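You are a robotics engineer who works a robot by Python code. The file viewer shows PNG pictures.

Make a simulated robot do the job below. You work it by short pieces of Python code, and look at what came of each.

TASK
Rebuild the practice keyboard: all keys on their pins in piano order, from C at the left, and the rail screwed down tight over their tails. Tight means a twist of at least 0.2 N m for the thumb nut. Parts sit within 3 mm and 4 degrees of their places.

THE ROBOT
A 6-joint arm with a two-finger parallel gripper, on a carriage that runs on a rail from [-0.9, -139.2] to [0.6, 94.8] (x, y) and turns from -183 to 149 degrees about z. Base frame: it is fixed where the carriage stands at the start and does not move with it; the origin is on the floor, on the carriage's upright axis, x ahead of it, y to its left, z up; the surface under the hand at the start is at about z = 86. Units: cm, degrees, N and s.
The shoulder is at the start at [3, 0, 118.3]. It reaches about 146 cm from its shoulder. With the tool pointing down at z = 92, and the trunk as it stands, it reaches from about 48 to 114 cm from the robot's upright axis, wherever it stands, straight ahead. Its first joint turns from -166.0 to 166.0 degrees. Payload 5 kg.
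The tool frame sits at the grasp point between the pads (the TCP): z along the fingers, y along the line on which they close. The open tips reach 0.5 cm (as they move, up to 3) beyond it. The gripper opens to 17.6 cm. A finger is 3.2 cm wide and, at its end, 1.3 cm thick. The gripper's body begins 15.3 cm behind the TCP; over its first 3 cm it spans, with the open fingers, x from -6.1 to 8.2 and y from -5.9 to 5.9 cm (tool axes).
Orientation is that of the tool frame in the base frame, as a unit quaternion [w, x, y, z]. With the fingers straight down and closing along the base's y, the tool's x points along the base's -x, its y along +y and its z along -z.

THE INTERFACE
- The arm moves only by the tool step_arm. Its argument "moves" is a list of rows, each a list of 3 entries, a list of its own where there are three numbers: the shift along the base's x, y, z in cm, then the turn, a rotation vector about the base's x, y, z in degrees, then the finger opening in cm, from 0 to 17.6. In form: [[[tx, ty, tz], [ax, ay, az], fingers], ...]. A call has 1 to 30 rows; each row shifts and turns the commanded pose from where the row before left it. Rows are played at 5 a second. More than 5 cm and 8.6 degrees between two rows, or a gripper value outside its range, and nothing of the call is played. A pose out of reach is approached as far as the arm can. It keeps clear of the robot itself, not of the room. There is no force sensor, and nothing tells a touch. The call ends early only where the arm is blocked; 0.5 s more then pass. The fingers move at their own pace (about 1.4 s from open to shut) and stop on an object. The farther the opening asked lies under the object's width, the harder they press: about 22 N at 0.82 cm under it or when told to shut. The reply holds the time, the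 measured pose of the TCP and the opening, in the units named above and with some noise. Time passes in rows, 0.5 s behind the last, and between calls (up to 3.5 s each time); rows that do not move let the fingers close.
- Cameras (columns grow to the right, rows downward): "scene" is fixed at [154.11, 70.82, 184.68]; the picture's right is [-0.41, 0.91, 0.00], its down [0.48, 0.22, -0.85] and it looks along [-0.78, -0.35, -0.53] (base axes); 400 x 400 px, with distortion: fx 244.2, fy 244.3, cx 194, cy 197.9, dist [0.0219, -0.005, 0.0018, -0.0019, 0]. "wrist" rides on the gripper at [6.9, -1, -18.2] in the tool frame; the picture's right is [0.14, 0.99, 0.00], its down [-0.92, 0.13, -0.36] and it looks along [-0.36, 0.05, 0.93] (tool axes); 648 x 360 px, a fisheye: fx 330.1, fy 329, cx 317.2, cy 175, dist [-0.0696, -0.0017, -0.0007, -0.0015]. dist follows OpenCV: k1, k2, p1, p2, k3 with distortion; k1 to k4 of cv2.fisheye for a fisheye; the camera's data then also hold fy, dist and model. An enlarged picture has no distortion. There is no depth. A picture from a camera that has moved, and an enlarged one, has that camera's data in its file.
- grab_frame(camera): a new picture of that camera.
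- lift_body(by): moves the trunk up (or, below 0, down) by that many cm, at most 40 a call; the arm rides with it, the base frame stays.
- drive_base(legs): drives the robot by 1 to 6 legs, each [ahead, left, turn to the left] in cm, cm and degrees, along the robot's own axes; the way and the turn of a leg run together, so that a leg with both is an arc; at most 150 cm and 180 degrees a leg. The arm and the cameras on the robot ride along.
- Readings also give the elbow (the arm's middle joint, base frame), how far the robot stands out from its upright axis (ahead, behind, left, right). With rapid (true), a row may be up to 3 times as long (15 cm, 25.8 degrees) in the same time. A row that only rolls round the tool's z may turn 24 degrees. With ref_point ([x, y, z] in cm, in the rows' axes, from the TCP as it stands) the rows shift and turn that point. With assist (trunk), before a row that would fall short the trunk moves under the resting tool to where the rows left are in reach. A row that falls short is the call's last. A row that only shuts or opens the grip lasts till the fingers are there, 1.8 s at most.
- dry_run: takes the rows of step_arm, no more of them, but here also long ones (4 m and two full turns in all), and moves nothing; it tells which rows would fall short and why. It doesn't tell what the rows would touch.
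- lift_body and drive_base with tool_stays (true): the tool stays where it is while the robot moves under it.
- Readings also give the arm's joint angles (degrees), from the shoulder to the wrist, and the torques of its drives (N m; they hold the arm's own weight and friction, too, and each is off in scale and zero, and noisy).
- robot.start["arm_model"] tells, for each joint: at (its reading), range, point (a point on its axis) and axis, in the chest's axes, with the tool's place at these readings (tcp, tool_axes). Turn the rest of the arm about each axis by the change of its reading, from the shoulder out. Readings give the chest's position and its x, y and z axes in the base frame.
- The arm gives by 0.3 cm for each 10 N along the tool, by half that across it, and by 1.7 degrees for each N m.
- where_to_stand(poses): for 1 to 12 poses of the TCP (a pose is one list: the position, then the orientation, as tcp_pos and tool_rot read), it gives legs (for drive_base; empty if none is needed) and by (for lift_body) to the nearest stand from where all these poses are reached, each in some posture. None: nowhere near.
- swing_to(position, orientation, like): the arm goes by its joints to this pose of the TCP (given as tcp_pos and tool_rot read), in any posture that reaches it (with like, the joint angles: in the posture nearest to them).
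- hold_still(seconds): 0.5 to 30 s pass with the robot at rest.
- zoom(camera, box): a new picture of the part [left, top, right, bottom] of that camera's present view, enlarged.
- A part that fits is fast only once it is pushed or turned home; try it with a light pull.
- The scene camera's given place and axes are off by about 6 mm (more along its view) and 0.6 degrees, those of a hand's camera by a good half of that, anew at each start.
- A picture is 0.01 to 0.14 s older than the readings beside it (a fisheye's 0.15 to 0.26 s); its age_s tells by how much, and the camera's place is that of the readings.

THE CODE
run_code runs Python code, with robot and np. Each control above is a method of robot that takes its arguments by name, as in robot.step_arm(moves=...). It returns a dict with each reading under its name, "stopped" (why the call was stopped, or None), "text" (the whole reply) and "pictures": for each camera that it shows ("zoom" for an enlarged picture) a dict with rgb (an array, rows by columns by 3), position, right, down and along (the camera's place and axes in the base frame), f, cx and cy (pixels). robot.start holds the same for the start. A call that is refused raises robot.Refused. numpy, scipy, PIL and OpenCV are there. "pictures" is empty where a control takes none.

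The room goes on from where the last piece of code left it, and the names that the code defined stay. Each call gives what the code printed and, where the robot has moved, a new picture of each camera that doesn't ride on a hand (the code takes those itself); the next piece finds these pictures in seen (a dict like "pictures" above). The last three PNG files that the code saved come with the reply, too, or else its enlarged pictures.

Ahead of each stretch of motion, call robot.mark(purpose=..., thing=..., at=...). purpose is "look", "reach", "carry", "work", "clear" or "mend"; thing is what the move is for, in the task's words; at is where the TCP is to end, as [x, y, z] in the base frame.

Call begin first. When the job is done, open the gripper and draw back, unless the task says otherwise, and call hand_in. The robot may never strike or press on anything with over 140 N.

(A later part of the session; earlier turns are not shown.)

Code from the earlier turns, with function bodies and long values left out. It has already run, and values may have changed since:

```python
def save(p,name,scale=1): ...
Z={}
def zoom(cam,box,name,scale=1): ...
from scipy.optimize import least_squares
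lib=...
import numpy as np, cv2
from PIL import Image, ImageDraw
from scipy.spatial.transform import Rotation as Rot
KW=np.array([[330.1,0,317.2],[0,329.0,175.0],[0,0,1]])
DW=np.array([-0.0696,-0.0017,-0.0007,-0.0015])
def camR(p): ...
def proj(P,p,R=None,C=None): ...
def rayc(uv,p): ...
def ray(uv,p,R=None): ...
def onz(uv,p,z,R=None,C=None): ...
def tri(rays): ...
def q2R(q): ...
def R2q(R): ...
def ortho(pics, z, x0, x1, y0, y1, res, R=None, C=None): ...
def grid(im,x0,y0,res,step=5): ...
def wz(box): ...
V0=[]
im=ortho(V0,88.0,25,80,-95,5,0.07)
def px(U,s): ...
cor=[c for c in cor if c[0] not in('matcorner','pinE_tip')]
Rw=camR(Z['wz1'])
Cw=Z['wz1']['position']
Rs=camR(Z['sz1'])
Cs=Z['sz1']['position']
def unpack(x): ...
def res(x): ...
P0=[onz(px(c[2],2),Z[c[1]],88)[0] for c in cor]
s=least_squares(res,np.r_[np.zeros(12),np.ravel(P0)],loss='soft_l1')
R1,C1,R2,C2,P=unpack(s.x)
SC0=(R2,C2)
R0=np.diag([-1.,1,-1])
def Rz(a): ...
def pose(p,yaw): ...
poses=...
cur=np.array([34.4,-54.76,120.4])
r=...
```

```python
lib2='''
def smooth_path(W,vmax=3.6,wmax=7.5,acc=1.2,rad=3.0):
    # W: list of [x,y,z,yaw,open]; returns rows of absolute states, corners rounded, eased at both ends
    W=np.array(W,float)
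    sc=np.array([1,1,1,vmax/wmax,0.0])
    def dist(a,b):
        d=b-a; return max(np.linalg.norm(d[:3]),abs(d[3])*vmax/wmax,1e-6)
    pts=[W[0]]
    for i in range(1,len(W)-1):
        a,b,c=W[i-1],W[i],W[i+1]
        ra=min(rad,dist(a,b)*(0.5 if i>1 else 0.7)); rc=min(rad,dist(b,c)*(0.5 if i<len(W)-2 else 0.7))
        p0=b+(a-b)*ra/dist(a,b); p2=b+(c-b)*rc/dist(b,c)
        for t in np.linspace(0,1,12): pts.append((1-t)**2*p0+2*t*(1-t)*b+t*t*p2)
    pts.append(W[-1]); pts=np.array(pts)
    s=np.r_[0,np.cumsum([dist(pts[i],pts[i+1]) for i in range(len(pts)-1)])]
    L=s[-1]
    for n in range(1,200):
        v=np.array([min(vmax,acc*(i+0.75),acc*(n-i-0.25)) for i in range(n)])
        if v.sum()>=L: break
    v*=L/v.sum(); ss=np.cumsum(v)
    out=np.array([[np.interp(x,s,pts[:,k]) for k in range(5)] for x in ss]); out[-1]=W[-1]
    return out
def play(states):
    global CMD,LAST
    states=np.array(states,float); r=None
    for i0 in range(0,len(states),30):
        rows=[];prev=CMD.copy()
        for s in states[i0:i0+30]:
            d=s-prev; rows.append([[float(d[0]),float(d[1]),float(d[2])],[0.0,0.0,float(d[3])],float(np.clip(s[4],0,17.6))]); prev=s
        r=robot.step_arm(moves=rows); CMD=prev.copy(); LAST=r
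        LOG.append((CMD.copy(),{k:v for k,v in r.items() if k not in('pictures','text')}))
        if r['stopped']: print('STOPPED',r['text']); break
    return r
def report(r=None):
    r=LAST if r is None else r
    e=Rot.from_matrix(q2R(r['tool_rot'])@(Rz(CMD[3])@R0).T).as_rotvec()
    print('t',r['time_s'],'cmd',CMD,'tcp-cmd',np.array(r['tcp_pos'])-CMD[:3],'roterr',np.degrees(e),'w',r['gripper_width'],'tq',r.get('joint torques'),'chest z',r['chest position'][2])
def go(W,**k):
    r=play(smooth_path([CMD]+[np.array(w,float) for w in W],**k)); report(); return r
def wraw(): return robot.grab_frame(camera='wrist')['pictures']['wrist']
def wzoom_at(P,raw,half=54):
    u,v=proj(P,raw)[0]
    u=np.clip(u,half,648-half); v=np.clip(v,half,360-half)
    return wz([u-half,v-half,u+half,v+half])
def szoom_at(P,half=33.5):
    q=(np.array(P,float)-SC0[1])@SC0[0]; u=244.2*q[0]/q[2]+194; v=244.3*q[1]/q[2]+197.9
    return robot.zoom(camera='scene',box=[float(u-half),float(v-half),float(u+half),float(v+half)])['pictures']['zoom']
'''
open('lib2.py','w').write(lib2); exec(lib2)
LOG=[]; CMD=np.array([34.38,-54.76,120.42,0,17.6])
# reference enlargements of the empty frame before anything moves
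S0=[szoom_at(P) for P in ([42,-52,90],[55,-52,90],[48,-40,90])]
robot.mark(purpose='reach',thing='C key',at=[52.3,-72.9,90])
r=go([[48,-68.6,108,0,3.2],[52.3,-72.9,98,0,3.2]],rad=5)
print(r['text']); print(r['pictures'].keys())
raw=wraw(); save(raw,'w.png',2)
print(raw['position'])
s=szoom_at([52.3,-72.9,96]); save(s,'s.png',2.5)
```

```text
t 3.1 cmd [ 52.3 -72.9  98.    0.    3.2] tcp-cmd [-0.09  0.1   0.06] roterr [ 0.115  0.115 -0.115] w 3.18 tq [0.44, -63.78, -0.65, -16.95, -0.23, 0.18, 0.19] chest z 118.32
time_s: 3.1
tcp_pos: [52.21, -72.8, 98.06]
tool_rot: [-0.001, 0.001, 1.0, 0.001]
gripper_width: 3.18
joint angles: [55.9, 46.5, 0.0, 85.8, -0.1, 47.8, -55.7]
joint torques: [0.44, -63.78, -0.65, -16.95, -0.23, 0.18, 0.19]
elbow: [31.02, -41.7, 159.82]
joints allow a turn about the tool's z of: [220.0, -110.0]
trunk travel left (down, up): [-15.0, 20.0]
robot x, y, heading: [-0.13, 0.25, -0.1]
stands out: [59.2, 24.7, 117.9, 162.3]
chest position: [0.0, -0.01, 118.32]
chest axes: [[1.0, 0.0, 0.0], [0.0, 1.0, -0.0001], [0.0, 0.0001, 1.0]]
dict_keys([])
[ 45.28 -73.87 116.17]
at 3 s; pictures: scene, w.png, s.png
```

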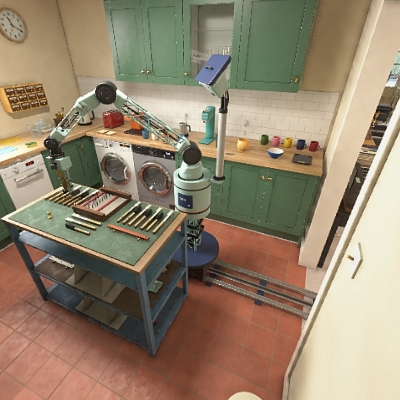

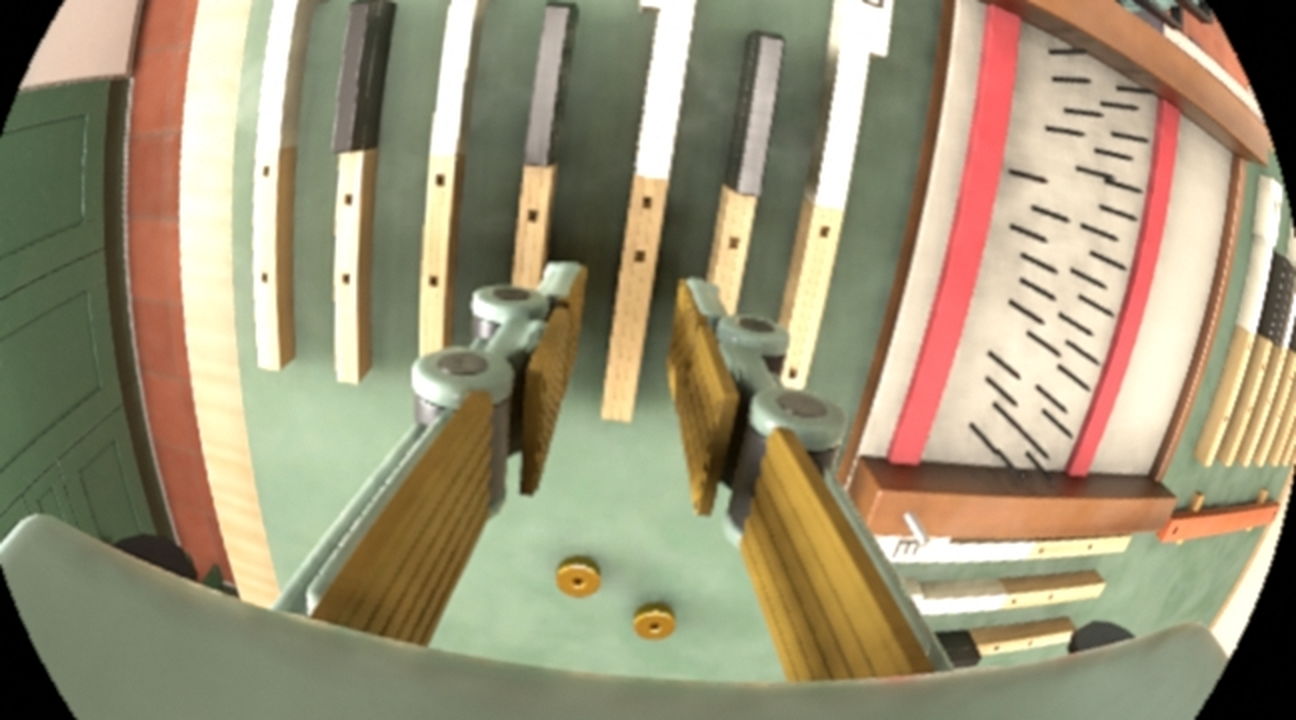

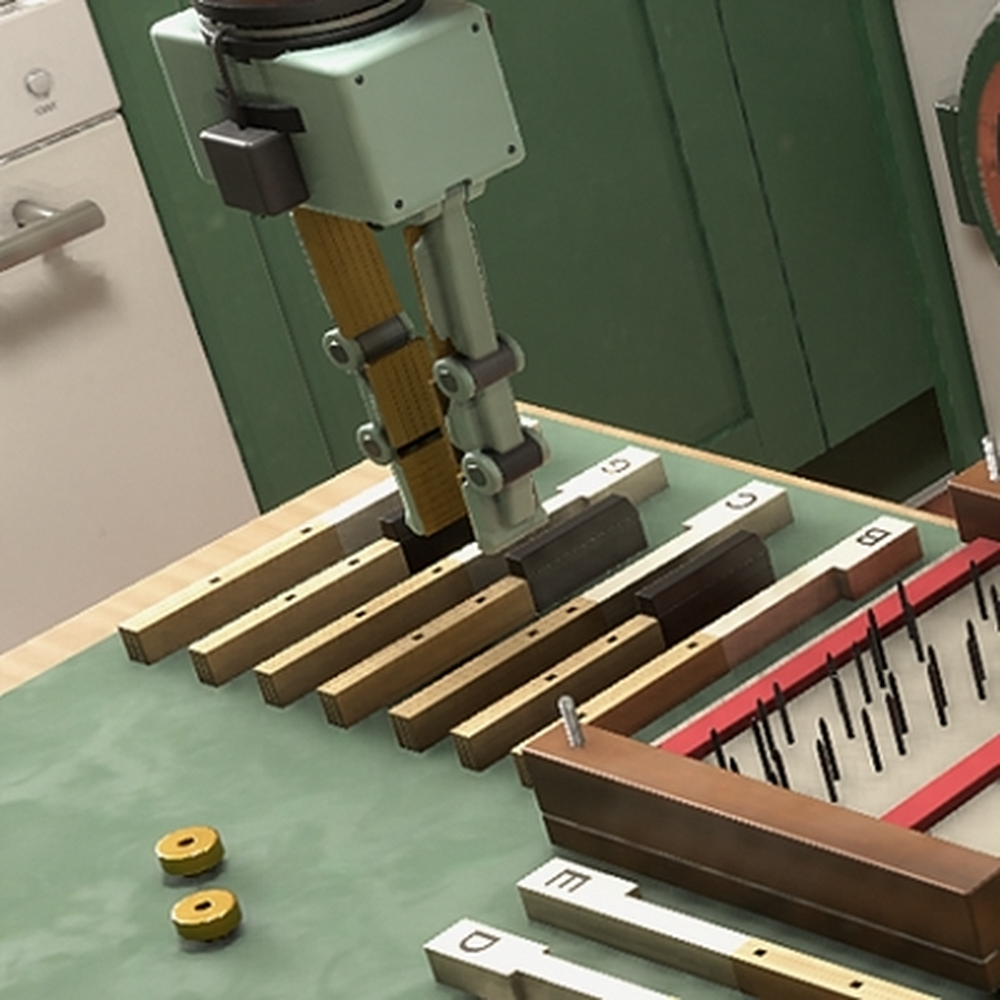

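```python
V1=[]
for cx in range(150,600,85):
    for cy in (54,135,216):
        V1.append(wz([cx-54,cy-54,cx+54,cy+54]))
V1.append(wz([260,250,368,358]))
RAW1=raw; ST1=dict(LAST)
zf=zoom('wrist',[240,120,400,280],'f1',2)
im=ortho(V1,88.3,38,78,-95,-35,0.045)
grid(im,38,-95,0.045).save('o1.png')
sf=robot.zoom(camera='scene',box=[48,168,82,202])['pictures']['zoom']; save(sf,'sf.png',2.5); print({k:v for k,v in sf.items() if k!='rgb'})
```

```text
f1 (648, 648, 3) {'position': array([ 45.28, -73.87, 116.17]), 'right': array([-0.136,  0.991,  0.003]), 'down': array([0.924, 0.126, 0.36 ]), 'along': array([ 0.356,  0.052, -0.933]), 'f': 1248.2, 'cx': 312.2, 'cy': 218.7, 'age_s': 0.23}
{'position': array([154.11,  70.82, 184.68]), 'right': array([-0.407,  0.913,  0.   ]), 'down': array([ 0.483,  0.215, -0.849]), 'along': array([-0.775, -0.345, -0.529]), 'f': 2891.9, 'cx': 1714.2, 'cy': 352.6, 'age_s': 0.108}
at 3 s; pictures: f1.png, o1.png, sf.png
```

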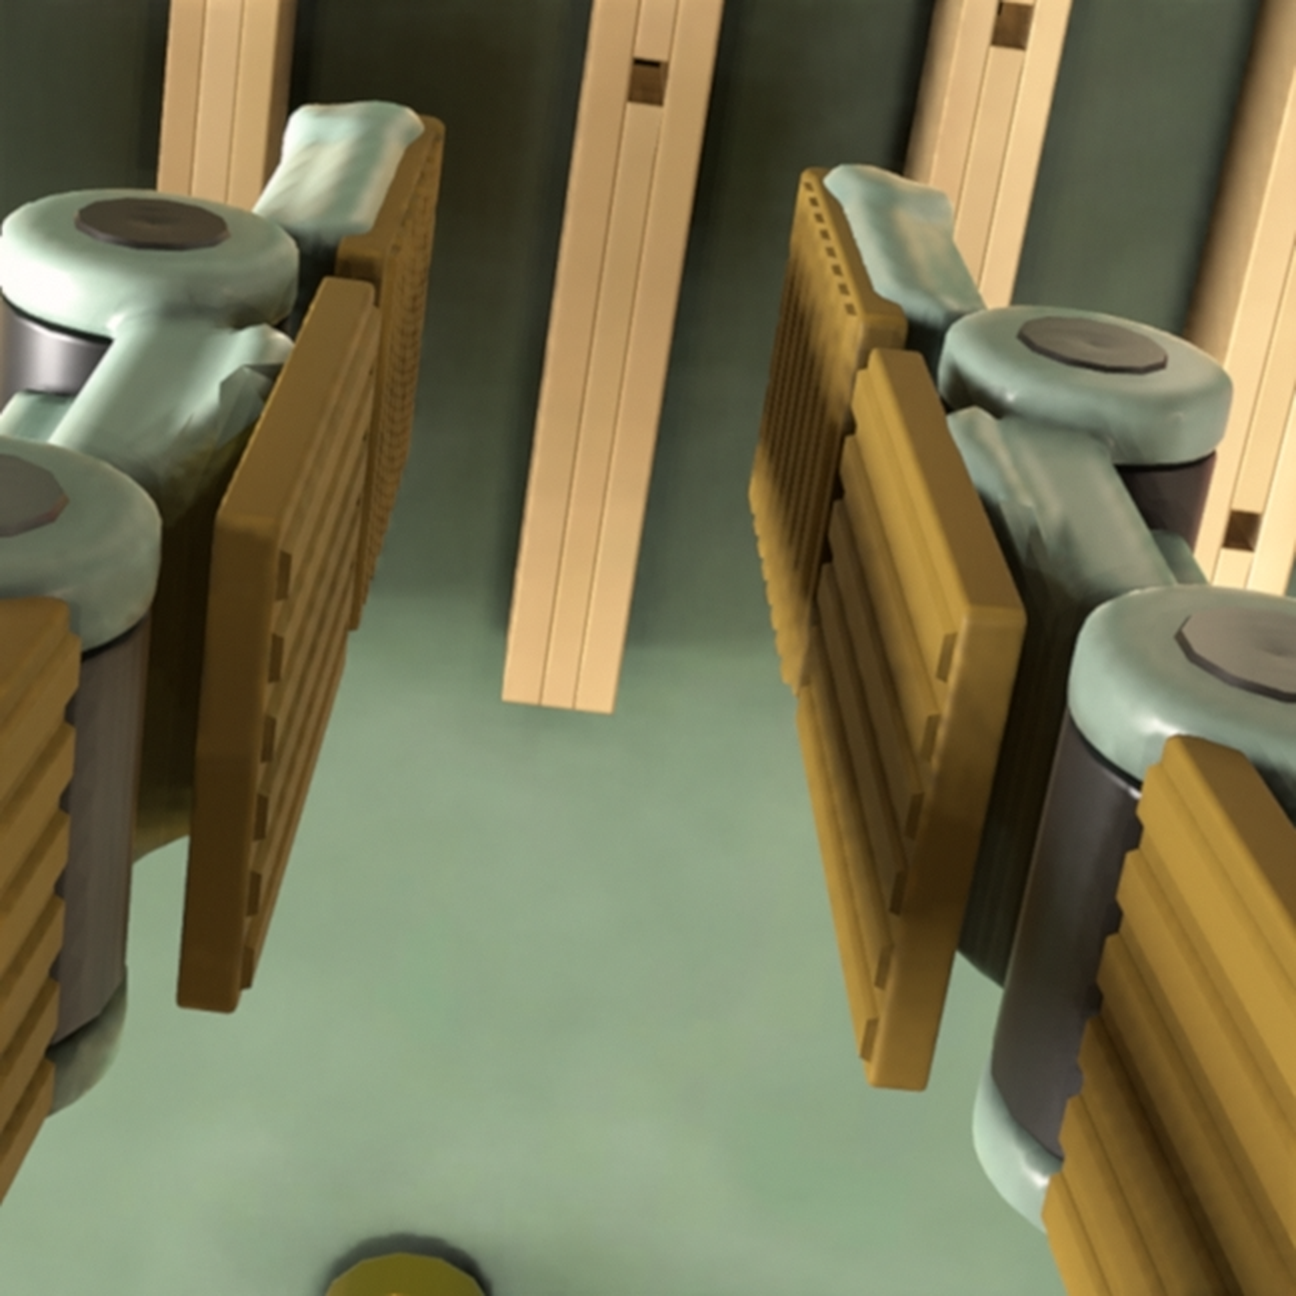

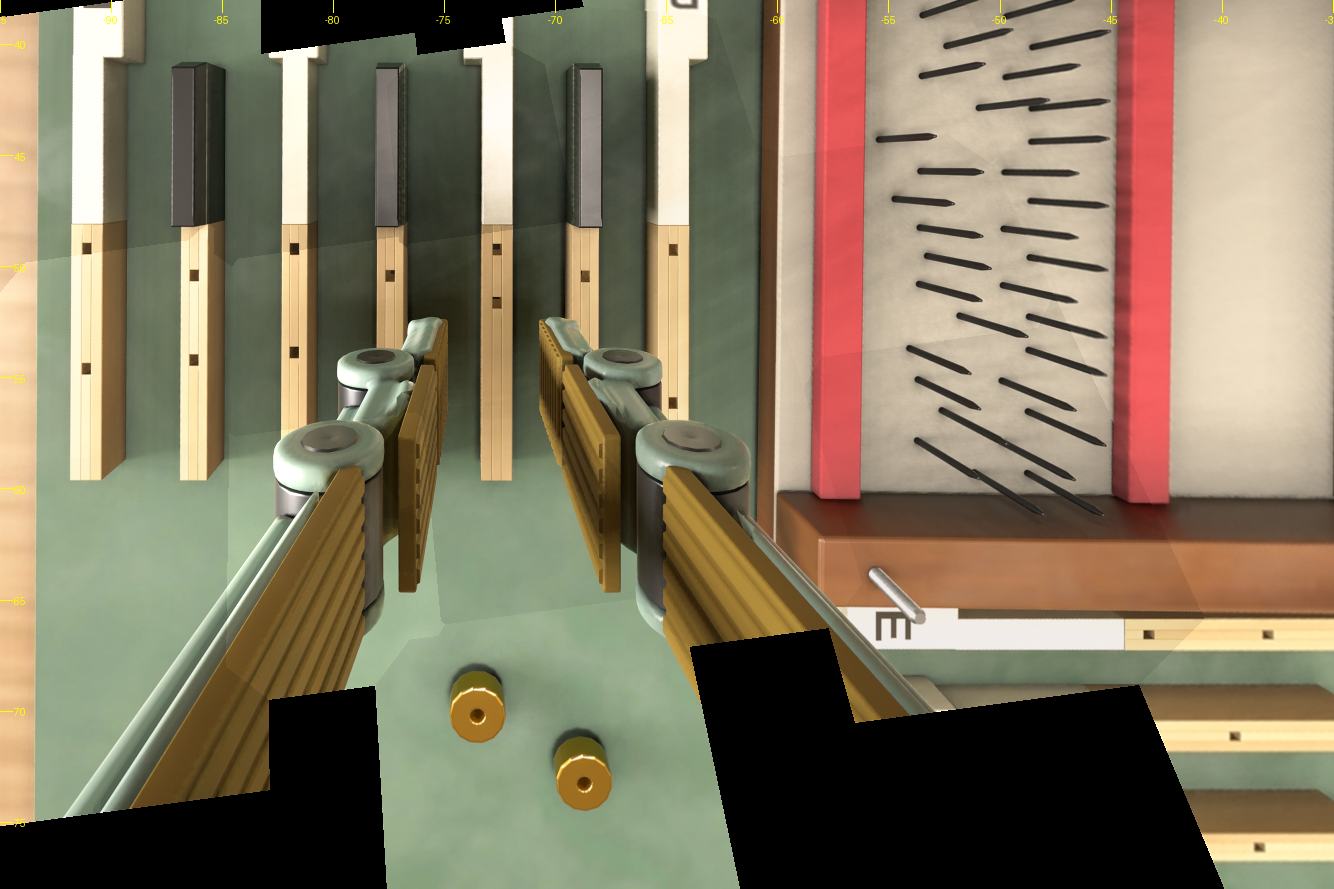

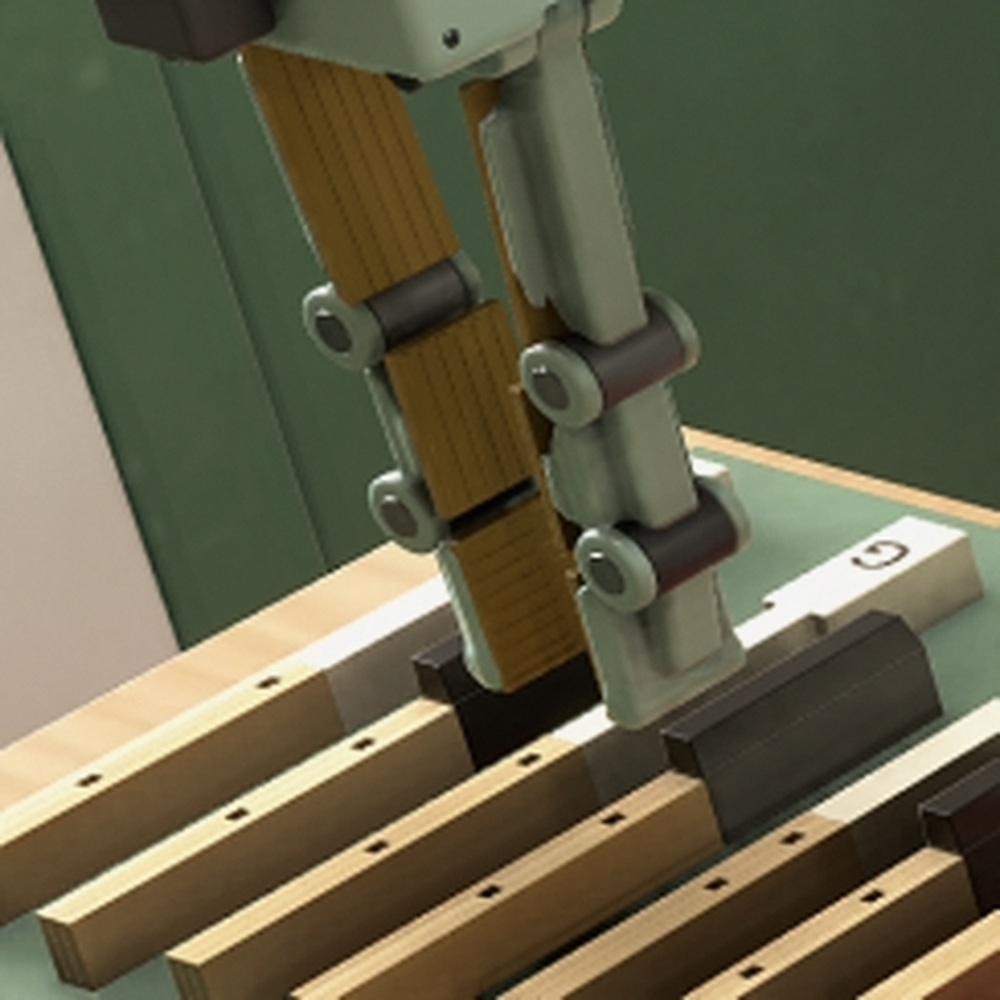

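```python
a=ortho(V0,87.8,32,70,-62,-30,0.028); grid(a,32,-62,0.028,2).save('a.png')
b=ortho(V1,87.8,32,70,-62,-30,0.028); grid(b,32,-62,0.028,2).save('b.png')
```

```text
at 3 s; pictures: a.png, b.png
```

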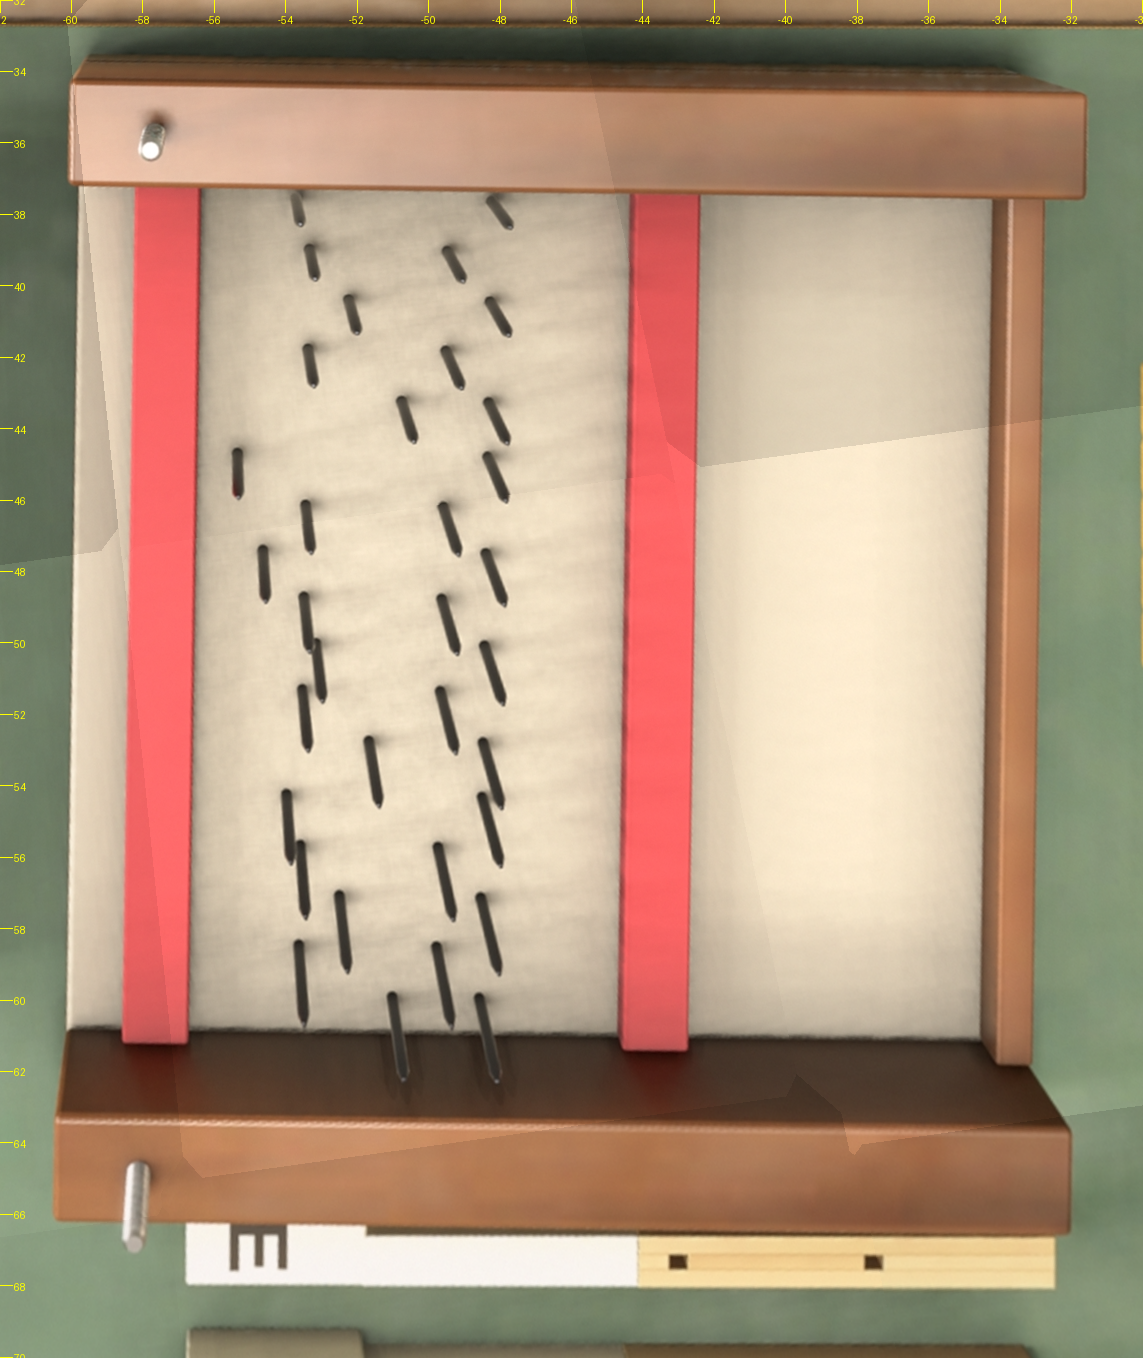

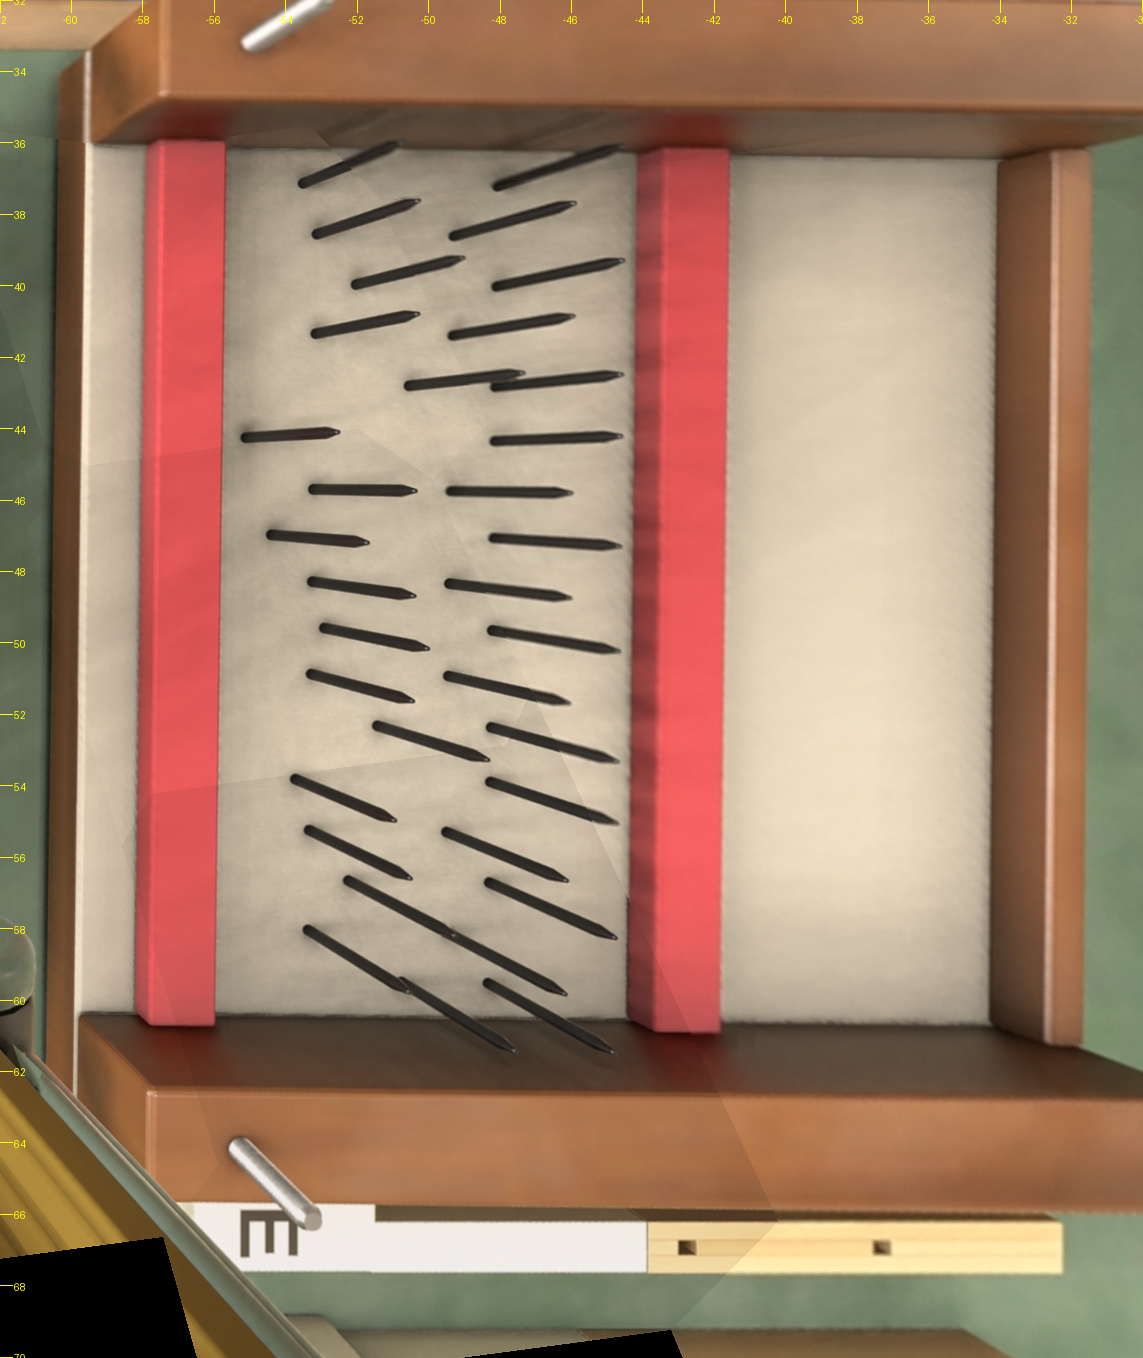

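```python
lib3='''
from scipy.ndimage import map_coordinates, gaussian_filter1d
class View:
    def __init__(s,pics,cmd=None,st=None):
        s.pics=list(pics); s.R0=camR(pics[0]); s.C0=np.array(pics[0]['position'],float); s.R=s.R0.copy(); s.C=s.C0.copy()
        s.cmd=None if cmd is None else np.array(cmd); s.st=st
    def n(s,P,R=None,C=None):
        q=(np.asarray(P,float)-(s.C if C is None else C))@(s.R if R is None else R); return q[...,:2]/q[...,2:3]
    def pick(s,n,margin=0):
        best=None;bs=-1
        for p in s.pics:
            u=p['f']*n[...,0]+p['cx']; v=p['f']*n[...,1]+p['cy']; h,w=p['rgb'].shape[:2]
            m=min(u.min(),v.min(),w-1-u.max(),h-1-v.max())
            if m>=margin:
                sc=p['f']*(1+min(m,60)/600)
                if sc>bs: bs=sc;best=(p,u,v)
        return best
    def sample(s,n):
        b=s.pick(n,1)
        if b is None: return None
        p,u,v=b
        return cv2.remap(np.asarray(p['rgb'],np.uint8),u.astype(np.float32),v.astype(np.float32),cv2.INTER_LINEAR).astype(float)
    def ortho(s,z,x0,x1,y0,y1,res): return ortho(s.pics,z,x0,x1,y0,y1,res,s.R,s.C)
    def back(s,n,z):
        d=np.r_[n,1.0]@s.R.T; return s.C+d*(z-s.C[2])/d[2]
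def profile(V,P,T,w,l,step=0.008):
    # profile across the 3D line through P with direction T; w half width, l half length (cm)
    T=np.asarray(T,float); T=T/np.linalg.norm(T)
    d=P-V.C; N=np.cross(T,d); N/=np.linalg.norm(N)
    ts=np.arange(-w,w+1e-9,step); ls=np.linspace(-l,l,9)
    G=P+ts[:,None,None]*N+ls[None,:,None]*T
    if (((G-V.C)@V.R)[...,2]<1).any(): return None
    im=V.sample(V.n(G))
    if im is None: return None
    return ts,im.mean(1),N
def peak(ts,g,i):
    if i<=0 or i>=len(g)-1: return None
    a,b,c=g[i-1],g[i],g[i+1]; den=a-2*b+c
    return ts[i]+(0.5*(a-c)/den if den<0 else 0)*(ts[1]-ts[0])
def m_edge(V,P,T,w=0.25,l=0.2,thr=25,chan=None):
    pr=profile(V,P,T,w,l)
    if pr is None: return None
    ts,pf,N=pr
    if chan is not None: pf=(pf@np.asarray(chan,float))[:,None]
    g=np.linalg.norm(gaussian_filter1d(pf,2.0,axis=0,order=1,mode='nearest'),axis=1)
    i=int(np.argmax(g)); t=peak(ts,g,i)
    if t is None: return None
    a=pf[max(i-8,0)];b=pf[min(i+8,len(ts)-1)]
    if np.linalg.norm(a-b)<thr: return None
    return V.n(P+t*N)
def m_bar(V,P,T,w=0.45,l=0.1,wid=0.28,tol=0.07,thr=35,sign=1):
    # centre of a dark bar of width wid
    pr=profile(V,P,T,w,l)
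    if pr is None: return None
    ts,pf,N=pr; y=pf.mean(1)*sign
    g=gaussian_filter1d(y,1.5,order=1,mode='nearest'); st=ts[1]-ts[0]
    best=None
    for k in range(int((wid-tol)/st),int((wid+tol)/st)+1):
        sc=np.minimum(-g[:-k],g[k:]); i=int(np.argmax(sc))
        if best is None or sc[i]>best[0]: best=(sc[i],i,i+k)
    _,i,j=best
    i=max(i-3,0)+int(np.argmax(-g[max(i-3,0):i+4])); j=max(j-3,0)+int(np.argmax(g[max(j-3,0):j+4]))
    a=peak(ts,-g,i); b=peak(ts,g,j)
    if a is None or b is None or i<5 or j>len(ts)-6: return None
    if min(y[i-5],y[j+5])-y[i+3:j-2].mean()<thr: return None
    return V.n(P+(a+b)/2*N),b-a
def line_res(n,P,T,R,C):
    d=np.c_[n,np.ones(len(n))]@R.T
    N=np.cross(T,d); N/=np.linalg.norm(N,axis=1)[:,None]
    return ((P-C)*N).sum(1)
def pt_res(n,P,R,C):
    q=(P-C)@R; return (q[:,:2]-n*q[:,2:3])
'''
open('lib3.py','w').write(lib3); exec(lib3)
VA=View(V0,[34.38,-54.76,120.42,0,17.6]); VB=View(V1,CMD,ST1)
NAMES=['C1','C#1','D1','D#1','E1','F','F#','G','G#','A','A#','B','C2','C#2','D2','D#2','E2']
pb=[((488,983),(402,981)),((446,932),(308,930)),((489,882),(348,880)),((447,831),(310,830)),((491,781),(296,779)),((492,727),(377,725)),((449,676),(311,673)),((493,630),(324,628)),((450,583),(313,581)),((494,538),(271,535)),((451,491),(314,489)),((495,441),(245,438)),((496,387),(409,385)),((453,335),(316,333)),((497,287),(356,285)),((454,236),(317,234)),((498,186),(303,183))]
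def o2w(c): return np.array([32+0.028*c[1],-62+0.028*c[0],87.8])
PB=np.array([[o2w(c) for c in k] for k in pb]).reshape(-1,3)
PA=PB+[0.42,-0.23,0]
obs=[]
for vi,(V,PP) in enumerate(((VA,PA),(VB,PB))):
    ws=[]
    for i,P in enumerate(PP):
        for h in (0.7,1.2,1.7,2.2,2.6):
            m=m_bar(V,P+[0,0,h],[0,0,1],w=0.3,l=0.15,wid=0.26)
            if m is not None: obs.append((vi,i,m[0])); ws.append(m[1])
    print(vi,len(ws),np.median(ws),np.std(ws))
# hand-picked points (ortho a, ortho b)
pts={'tipC1f':((497,1082),(615,1053)),'tipC1r':((404,1081),(516,1052)),'tipBr':((238,499),(340,432)),'tipBf':((506,503),(624,436)),'tipD2f':((510,337),(626,260)),'tipF':((501,810),(620,763)),
'stud2tip':((134,1244),(313,1220)),'stud2base':((138,1172),(239,1147)),'stud1base':((154,133),(251,44)),
'cheekLin':((57,1118),(149,1093)),'cheekRin':((69,183),(162,96)),'feltb1':((123,1042),(150,1024)),'feltb2':((188,1043),(214,1025)),'feltf1':((623,1049),(656,1031)),'feltf2':((687,1050),(720,1032)),
'slip1':((998,1063),(1050,1044)),'slip2':((1031,1064),(1082,1045)),'Eh1':((678,1262),(687,1248)),'Eh2':((873,1262),(882,1248)),'Eend':((1055,1288),(1063,1273)),'baseL':((67,1028),(80,1014)),'slipbase':((981,1038),(990,1025))}
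pn=list(pts); pobs=[(VA.n(o2w(pts[k][0])),VB.n(o2w(pts[k][1]))) for k in pn]
def hole_c(V,P,w=0.5):
    P=np.array(P,float)
    for it in range(2):
        a=m_bar(V,P,[1,0,0],w=w,l=0.1,wid=0.42,tol=0.12,thr=10); 
        if a is None: return None
        P=V.back(a[0],P[2])
        b=m_bar(V,P,[0,1,0],w=w,l=0.1,wid=0.42,tol=0.12,thr=10)
        if b is None: return None
        P=V.back(b[0],P[2])
    return P,a[1],b[1]
for k,pa,pb_ in [('hC1',(49.6,-72.75),(49.2,-72.65)),('hC2',(52.05,-72.75),(51.6,-72.65)),('hB1',(49.65,-64.75),(49.25,-64.7)),('hB2',(56.6,-64.75),(56.1,-64.7)),('hb1',(50.85,-68.75),(50.4,-68.65))]:
    a=hole_c(VA,list(pa)+[88.3]); b=hole_c(VB,list(pb_)+[88.3]); print(k,a,b)
    if a and b: pn.append(k); pobs.append((VA.n(a[0]),VB.n(b[0])))
pobs=np.array(pobs)
ov=np.array([o[0] for o in obs]); oi=np.array([o[1] for o in obs]); on=np.array([o[2] for o in obs])
def cam(V,he,pv):
    R=Rot.from_rotvec(pv[:3]).as_matrix()@V.R0@Rot.from_rotvec(he[:3]).as_matrix(); return R,V.C0+V.R0@he[3:]+pv[3:]
def res(x):
    he=x[:6]; cs=[cam(V,he,x[6+6*i:12+6*i]) for i,V in enumerate((VA,VB))]
    pins=np.c_[x[18:86].reshape(-1,2),np.full(34,89.)]; Q=x[86:].reshape(-1,3); r=[]
    for vi,(R,C) in enumerate(cs):
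        k=ov==vi; r.append(line_res(on[k],pins[oi[k]],np.array([0,0,1.]),R,C)/0.012)
        r.append(pt_res(pobs[:,vi],Q,R,C).ravel()/0.03)
    r+= [he[:3]/np.radians(.35),he[3:]/.35]
    for i in range(2): r+=[x[6+6*i:9+6*i]/np.radians(.12),x[9+6*i:12+6*i]/.08]
    r.append((pins[:,:2]-PB[:,:2]).ravel()/2)
    return np.concatenate(r)
Q0=[tri([(V.C,(np.r_[n,1]@V.R.T)/np.linalg.norm(np.r_[n,1])) for V,n in zip((VA,VB),o)])[0] for o in pobs]
s=least_squares(res,np.r_[np.zeros(18),PB[:,:2].ravel(),np.ravel(Q0)],loss='soft_l1',x_scale='jac')
x=s.x; print('he',np.degrees(x[:3]),x[3:6]); print(np.degrees(x[6:9]),x[9:12],np.degrees(x[12:15]),x[15:18]); print(np.median(np.abs(s.fun)))
for k,q in zip(pn,x[86:].reshape(-1,3)): print(k,q)
PINS=x[18:86].reshape(17,2,2)
for n,p in zip(NAMES,PINS): print(n,p[0],p[1],np.linalg.norm(p[0]-p[1]).round(3),np.degrees(np.arctan2(*(p[0]-p[1]))).round(2))
HE=x[:6].copy()
for i,V in enumerate((VA,VB)): V.R,V.C=cam(V,HE,x[6+6*i:12+6*i])
```

```text
0 162 0.2959913157314996 0.005713607507057518
1 163 0.29992830320596536 0.004529819738463931
hC1 (array([ 49.476, -72.708,  88.3  ]), np.float64(0.38728987027566153), np.float64(0.46298237964701267)) (array([ 49.206, -72.644,  88.3  ]), np.float64(0.4175826378905462), np.float64(0.5132653088777599))
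hC2 (array([ 51.885, -72.71 ,  88.3  ]), np.float64(0.3964155618642646), np.float64(0.4542388017737887)) (array([ 51.603, -72.656,  88.3  ]), np.float64(0.4260494727148739), np.float64(0.5026615914059767))
hB1 (array([ 49.491, -64.717,  88.3  ]), np.float64(0.4109657057173368), np.float64(0.4612623988584953)) (array([ 49.222, -64.708,  88.3  ]), np.float64(0.3930025485328552), np.float64(0.5117052576318342))
hB2 (array([ 56.424, -64.741,  88.3  ]), np.float64(0.40500708430016535), np.float64(0.43232736773513647)) (array([ 56.114, -64.725,  88.3  ]), np.float64(0.3885190611707581), np.float64(0.47847762111955183))
hb1 (array([ 50.69 , -68.713,  88.3  ]), np.float64(0.4052044063373505), np.float64(0.4583591249323574)) (array([ 50.41 , -68.688,  88.3  ]), np.float64(0.40570497389348537), np.float64(0.511878278376905))
he [ 0.21  -0.015  0.13 ] [0.151 0.033 0.009]
[0.018 0.009 0.023] [-0.053  0.025 -0.062] [-0.017  0.013 -0.039] [ 0.054 -0.017  0.062]
0.06486456795729012
tipC1f [ 59.386 -48.539  91.561]
tipC1r [ 59.356 -50.941  91.559]
tipBr [ 44.287 -55.207  91.671]
tipBf [ 44.408 -48.288  91.641]
tipD2f [ 40.129 -48.173  91.61 ]
tipF [ 52.335 -48.43   91.624]
stud2tip [ 61.504 -57.794  94.191]
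stud2base [ 61.523 -57.809  91.76 ]
stud1base [ 34.856 -57.347  91.7  ]
cheekLin [ 60.27  -59.901  91.618]
cheekRin [ 36.131 -59.54   91.749]
feltb1 [ 60.07  -58.345  88.925]
feltb2 [ 60.147 -56.574  88.847]
feltf1 [ 60.318 -44.695  88.88 ]
feltf2 [ 60.366 -42.94   88.853]
slip1 [ 60.493 -34.601  89.231]
slip2 [ 60.548 -33.689  89.189]
Eh1 [ 66.77  -43.003  88.054]
Eh2 [ 66.79  -37.588  88.045]
Eend [ 67.531 -32.526  88.014]
baseL [ 60.108 -59.924  88.301]
slipbase [ 60.604 -34.57   88.057]
hC1 [ 49.181 -72.521  88.227]
hC2 [ 51.595 -72.537  88.195]
hB1 [ 49.22  -64.546  88.212]
hB2 [ 56.144 -64.583  88.187]
hb1 [ 50.409 -68.544  88.196]
C1 [ 59.394 -48.524] [ 59.346 -50.943] 2.419 1.14
C#1 [ 57.962 -49.711] [ 57.892 -53.528] 3.817 1.05
D1 [ 56.605 -48.482] [ 56.532 -52.401] 3.919 1.07
D#1 [ 55.202 -49.665] [ 55.132 -53.481] 3.817 1.05
E1 [ 53.819 -48.435] [ 53.715 -53.862] 5.428 1.09
F [ 52.31  -48.409] [ 52.252 -51.576] 3.168 1.06
F# [ 50.883 -49.593] [ 50.814 -53.41 ] 3.818 1.04
G [ 49.624 -48.366] [ 49.541 -53.038] 4.673 1.03
G# [ 48.324 -49.549] [ 48.256 -53.368] 3.819 1.02
A [ 47.064 -48.324] [ 46.957 -54.5  ] 6.177 0.99
A# [ 45.77  -49.505] [ 45.699 -53.327] 3.823 1.06
B [ 44.387 -48.264] [ 44.262 -55.201] 6.939 1.04
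C2 [ 42.882 -48.239] [ 42.838 -50.652] 2.414 1.02
C#2 [ 41.455 -49.421] [ 41.389 -53.245] 3.825 0.99
D2 [ 40.09  -48.193] [ 40.028 -52.113] 3.92 0.9
D#2 [ 38.691 -49.375] [ 38.63  -53.196] 3.822 0.92
E2 [ 37.303 -48.147] [ 37.219 -53.575] 5.429 0.88
at 3 s; pictures: none, as the robot has not moved
```

```python
ZT=88.19
H={}
for k,p in dict(C1=(49.2,-72.55),C2=(51.6,-72.55),b1=(50.4,-68.55),bb1=(50.4,-77.35),G1=(49.2,-81.65),G2=(53.85,-81.65),bbb1=(50.4,-86.15),bbb2=(54.2,-86.15),E1=(49.2,-91),E2=(54.6,-91)).items():
    h=hole_c(VB,list(p)+[ZT]); H[k]=h[0]; print(k,h)
sp=dict(C1=(793,838),C2=(716,884),b1=(873,896),bb1=(614,819),G1=(529,760),G2=(376,847),bbb1=(363,744),bbb2=(237,814),E1=(268,682),E2=(91,780))
def rs(x): 
    R=Rot.from_rotvec(x[:3]).as_matrix()@SC0[0]
    return np.r_[np.concatenate([proj(H[k],sf,R,SC0[1]+x[3:])[0]-px(sp[k],2.5) for k in sp]),x[3:]/0.7]
s=least_squares(rs,np.zeros(6)); print(np.degrees(s.x[:3]),s.x[3:],s.fun)
Rs1=Rot.from_rotvec(s.x[:3]).as_matrix()@SC0[0]; Cs1=SC0[1]+s.x[3:]
def sray(U): return ray(px(U,2.5),sf,Rs1)[0]
def wray(U): return ray(px(U,2),zf,VB.R)[0]
d=sray((505,692))
for z in (94.8,95,95.2,95.4,95.6): print('left pad corner',Cs1+d*(z-Cs1[2])/d[2])
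print('right pad far corner',tri([(Cs1,sray((610,720))),(VB.C,wray((750,494)))]))
print('right outer near corner',tri([(Cs1,sray((746,662))),(VB.C,wray((948,195)))]))
for z in (94.8,95,95.2,95.4,95.6):
    print(z,[ (VB.C+wray(U)*(z-VB.C[2])/wray(U)[2]) for U in ((443,122),(804,170),(750,494),(948,195),(292,110))])
# key end: top and bottom corners
for nm,t,b in (('E',(38,914),(68,983)),('blk',(168,960),(200,1000))):
    T=onz(px(t,2.5),sf,ZT,Rs1,Cs1)[0]; d=sray(b)
    k=((T-Cs1)[:2]@d[:2])/(d[:2]@d[:2]); print(nm,T,Cs1+k*d)
print(VB.C)
grid(VB.ortho(ZT,39,61,-80,-62,0.017),39,-80,0.017,1).save('a.png')
```

```text
C1 (array([ 49.189, -72.517,  88.19 ]), np.float64(0.4199938890769033), np.float64(0.5164441667008188))
C2 (array([ 51.597, -72.536,  88.19 ]), np.float64(0.42859599495779266), np.float64(0.5051151941363554))
b1 (array([ 50.41 , -68.543,  88.19 ]), np.float64(0.4079264007993233), np.float64(0.514752439290475))
bb1 (array([ 50.369, -77.371,  88.19 ]), np.float64(0.4227675989478885), np.float64(0.5118715217319778))
G1 (array([ 49.141, -81.688,  88.19 ]), np.float64(0.40211694573224266), np.float64(0.5123709802970995))
G2 (array([ 53.816, -81.718,  88.19 ]), np.float64(0.4033242740256876), np.float64(0.4956170592571877))
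bbb1 (array([ 50.317, -86.234,  88.19 ]), np.float64(0.38231379454119174), np.float64(0.5093969099726318))
bbb2 (array([ 54.145, -86.254,  88.19 ]), np.float64(0.37633974799418946), np.float64(0.48883295520095627))
E1 (array([ 49.091, -91.09 ,  88.19 ]), np.float64(0.3473583975499374), np.float64(0.5127719891288723))
E2 (array([ 54.525, -91.12 ,  88.19 ]), np.float64(0.35021264161316523), np.float64(0.48918016896048155))
[-0.043 -0.041 -0.05 ] [0.01  0.631 0.044] [ 0.042  0.074  0.305  0.093  0.055  0.142  0.068 -0.049  0.074 -0.122  0.473 -0.048  0.09  -0.191  0.04   0.068  0.025 -0.001 -1.112  0.04   0.014  0.902
  0.062]
left pad corner [ 54.305 -74.24   94.8  ]
left pad corner [ 54.529 -73.914  95.   ]
left pad corner [ 54.752 -73.587  95.2  ]
left pad corner [ 54.976 -73.26   95.4  ]
left pad corner [ 55.2   -72.934  95.6  ]
right pad far corner (array([ 53.935, -71.303,  94.531]), [np.float64(0.01996876279194992), np.float64(0.019968762791953063)])
right outer near corner (array([ 50.804, -70.049,  94.794]), [np.float64(0.022439070459490982), np.float64(0.02243907045951517)])
94.8 [array([ 50.718, -74.544,  94.8  ]), array([ 50.727, -71.338,  94.8  ]), array([ 53.845, -71.346,  94.8  ]), array([ 50.784, -70.036,  94.8  ]), array([ 50.785, -75.864,  94.8  ])]
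95 [array([ 50.668, -74.536,  95.   ]), array([ 50.677, -71.36 ,  95.   ]), array([ 53.765, -71.368,  95.   ]), array([ 50.733, -70.071,  95.   ]), array([ 50.735, -75.845,  95.   ])]
95.2 [array([ 50.617, -74.529,  95.2  ]), array([ 50.627, -71.383,  95.2  ]), array([ 53.686, -71.39 ,  95.2  ]), array([ 50.683, -70.105,  95.2  ]), array([ 50.684, -75.825,  95.2  ])]
95.4 [array([ 50.567, -74.521,  95.4  ]), array([ 50.577, -71.405,  95.4  ]), array([ 53.607, -71.413,  95.4  ]), array([ 50.632, -70.14 ,  95.4  ]), array([ 50.633, -75.805,  95.4  ])]
95.6 [array([ 50.517, -74.514,  95.6  ]), array([ 50.527, -71.427,  95.6  ]), array([ 53.527, -71.435,  95.6  ]), array([ 50.581, -70.174,  95.6  ]), array([ 50.582, -75.785,  95.6  ])]
E [ 59.566 -86.753  88.19 ] [ 59.486 -86.705  86.119]
blk [ 59.739 -82.021  88.19 ] [ 59.433 -81.832  86.889]
[ 45.347 -73.732 116.236]
at 3 s; pictures: a.png
```

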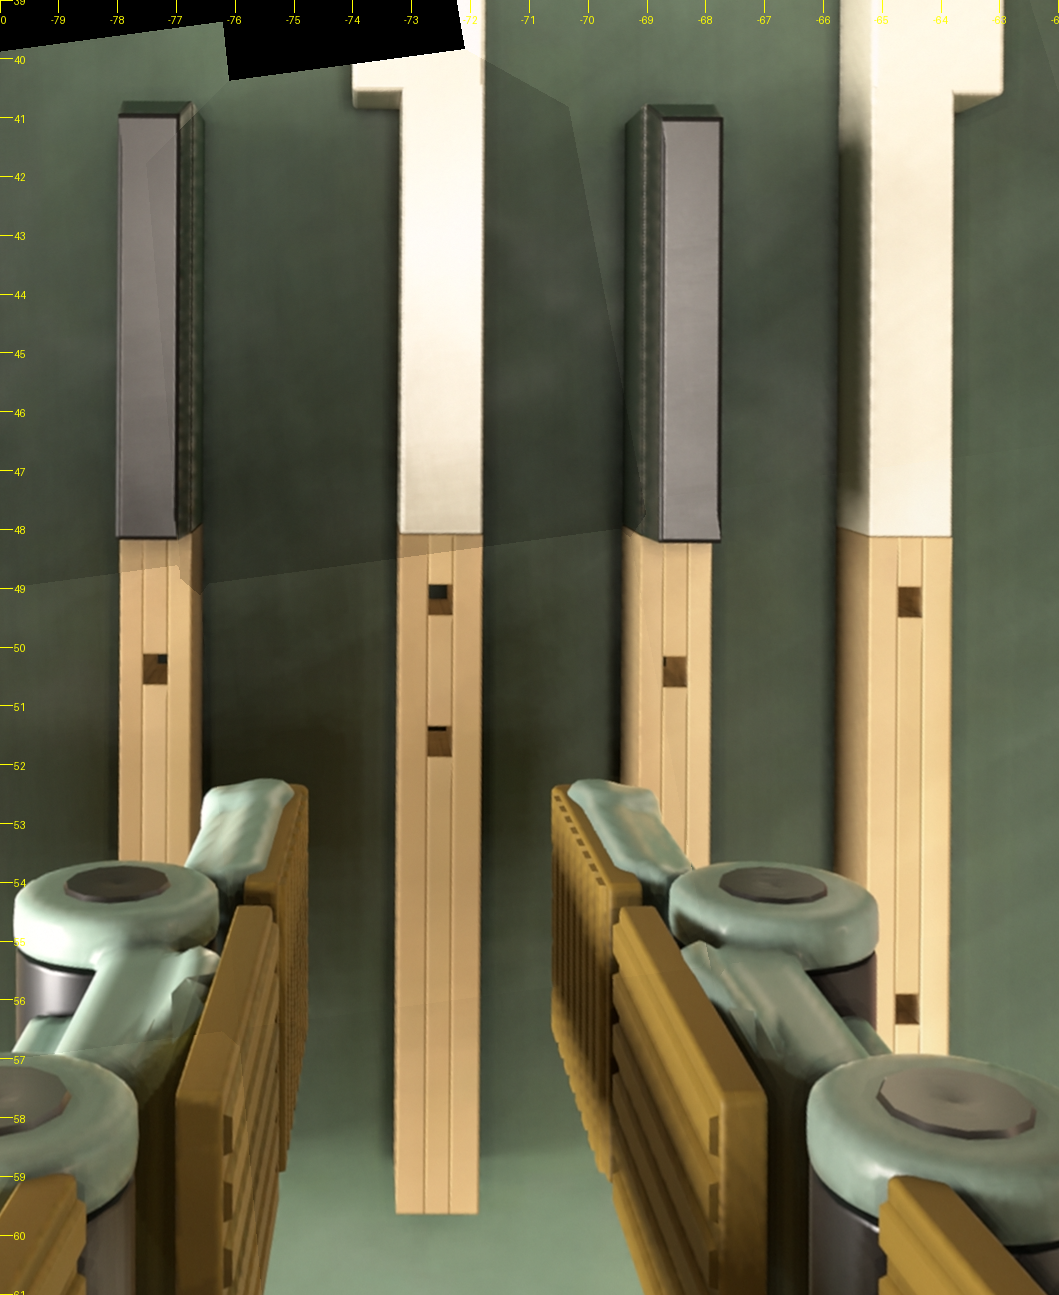

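```python
robot.mark(purpose='reach',thing='C key',at=[46.42,-72.46,90.7])
go([[46.42,-72.46,94,0,2.6],[46.42,-72.46,90.7,0,2.6]],vmax=2.5,acc=0.8,rad=2.5)
raw=wraw(); save(raw,'w.png',2); print(raw['position'])
zf2=zoom('wrist',[255,90,385,220],'f2',2)
sf2=robot.zoom(camera='scene',box=[54,172,88,206])['pictures']['zoom']; save(sf2,'sf.png',2.5)
```

```text
t 5.0 cmd [ 46.42 -72.46  90.7    0.     2.6 ] tcp-cmd [-0.11  0.09  0.05] roterr [0.115 0.    0.   ] w 2.71 tq [-1.74, -64.84, -2.53, -12.77, -0.41, 0.24, 0.13] chest z 118.32
[ 39.56 -73.51 108.88]
f2 (648, 648, 3) {'position': array([ 39.56, -73.51, 108.88]), 'right': array([-0.139,  0.99 , -0.001]), 'down': array([0.924, 0.13 , 0.361]), 'along': array([ 0.357,  0.049, -0.933]), 'f': 1574.8, 'cx': 309.4, 'cy': 426.2, 'age_s': 0.228}
at 5 s; pictures: scene, w.png, f2.png, sf.png
```

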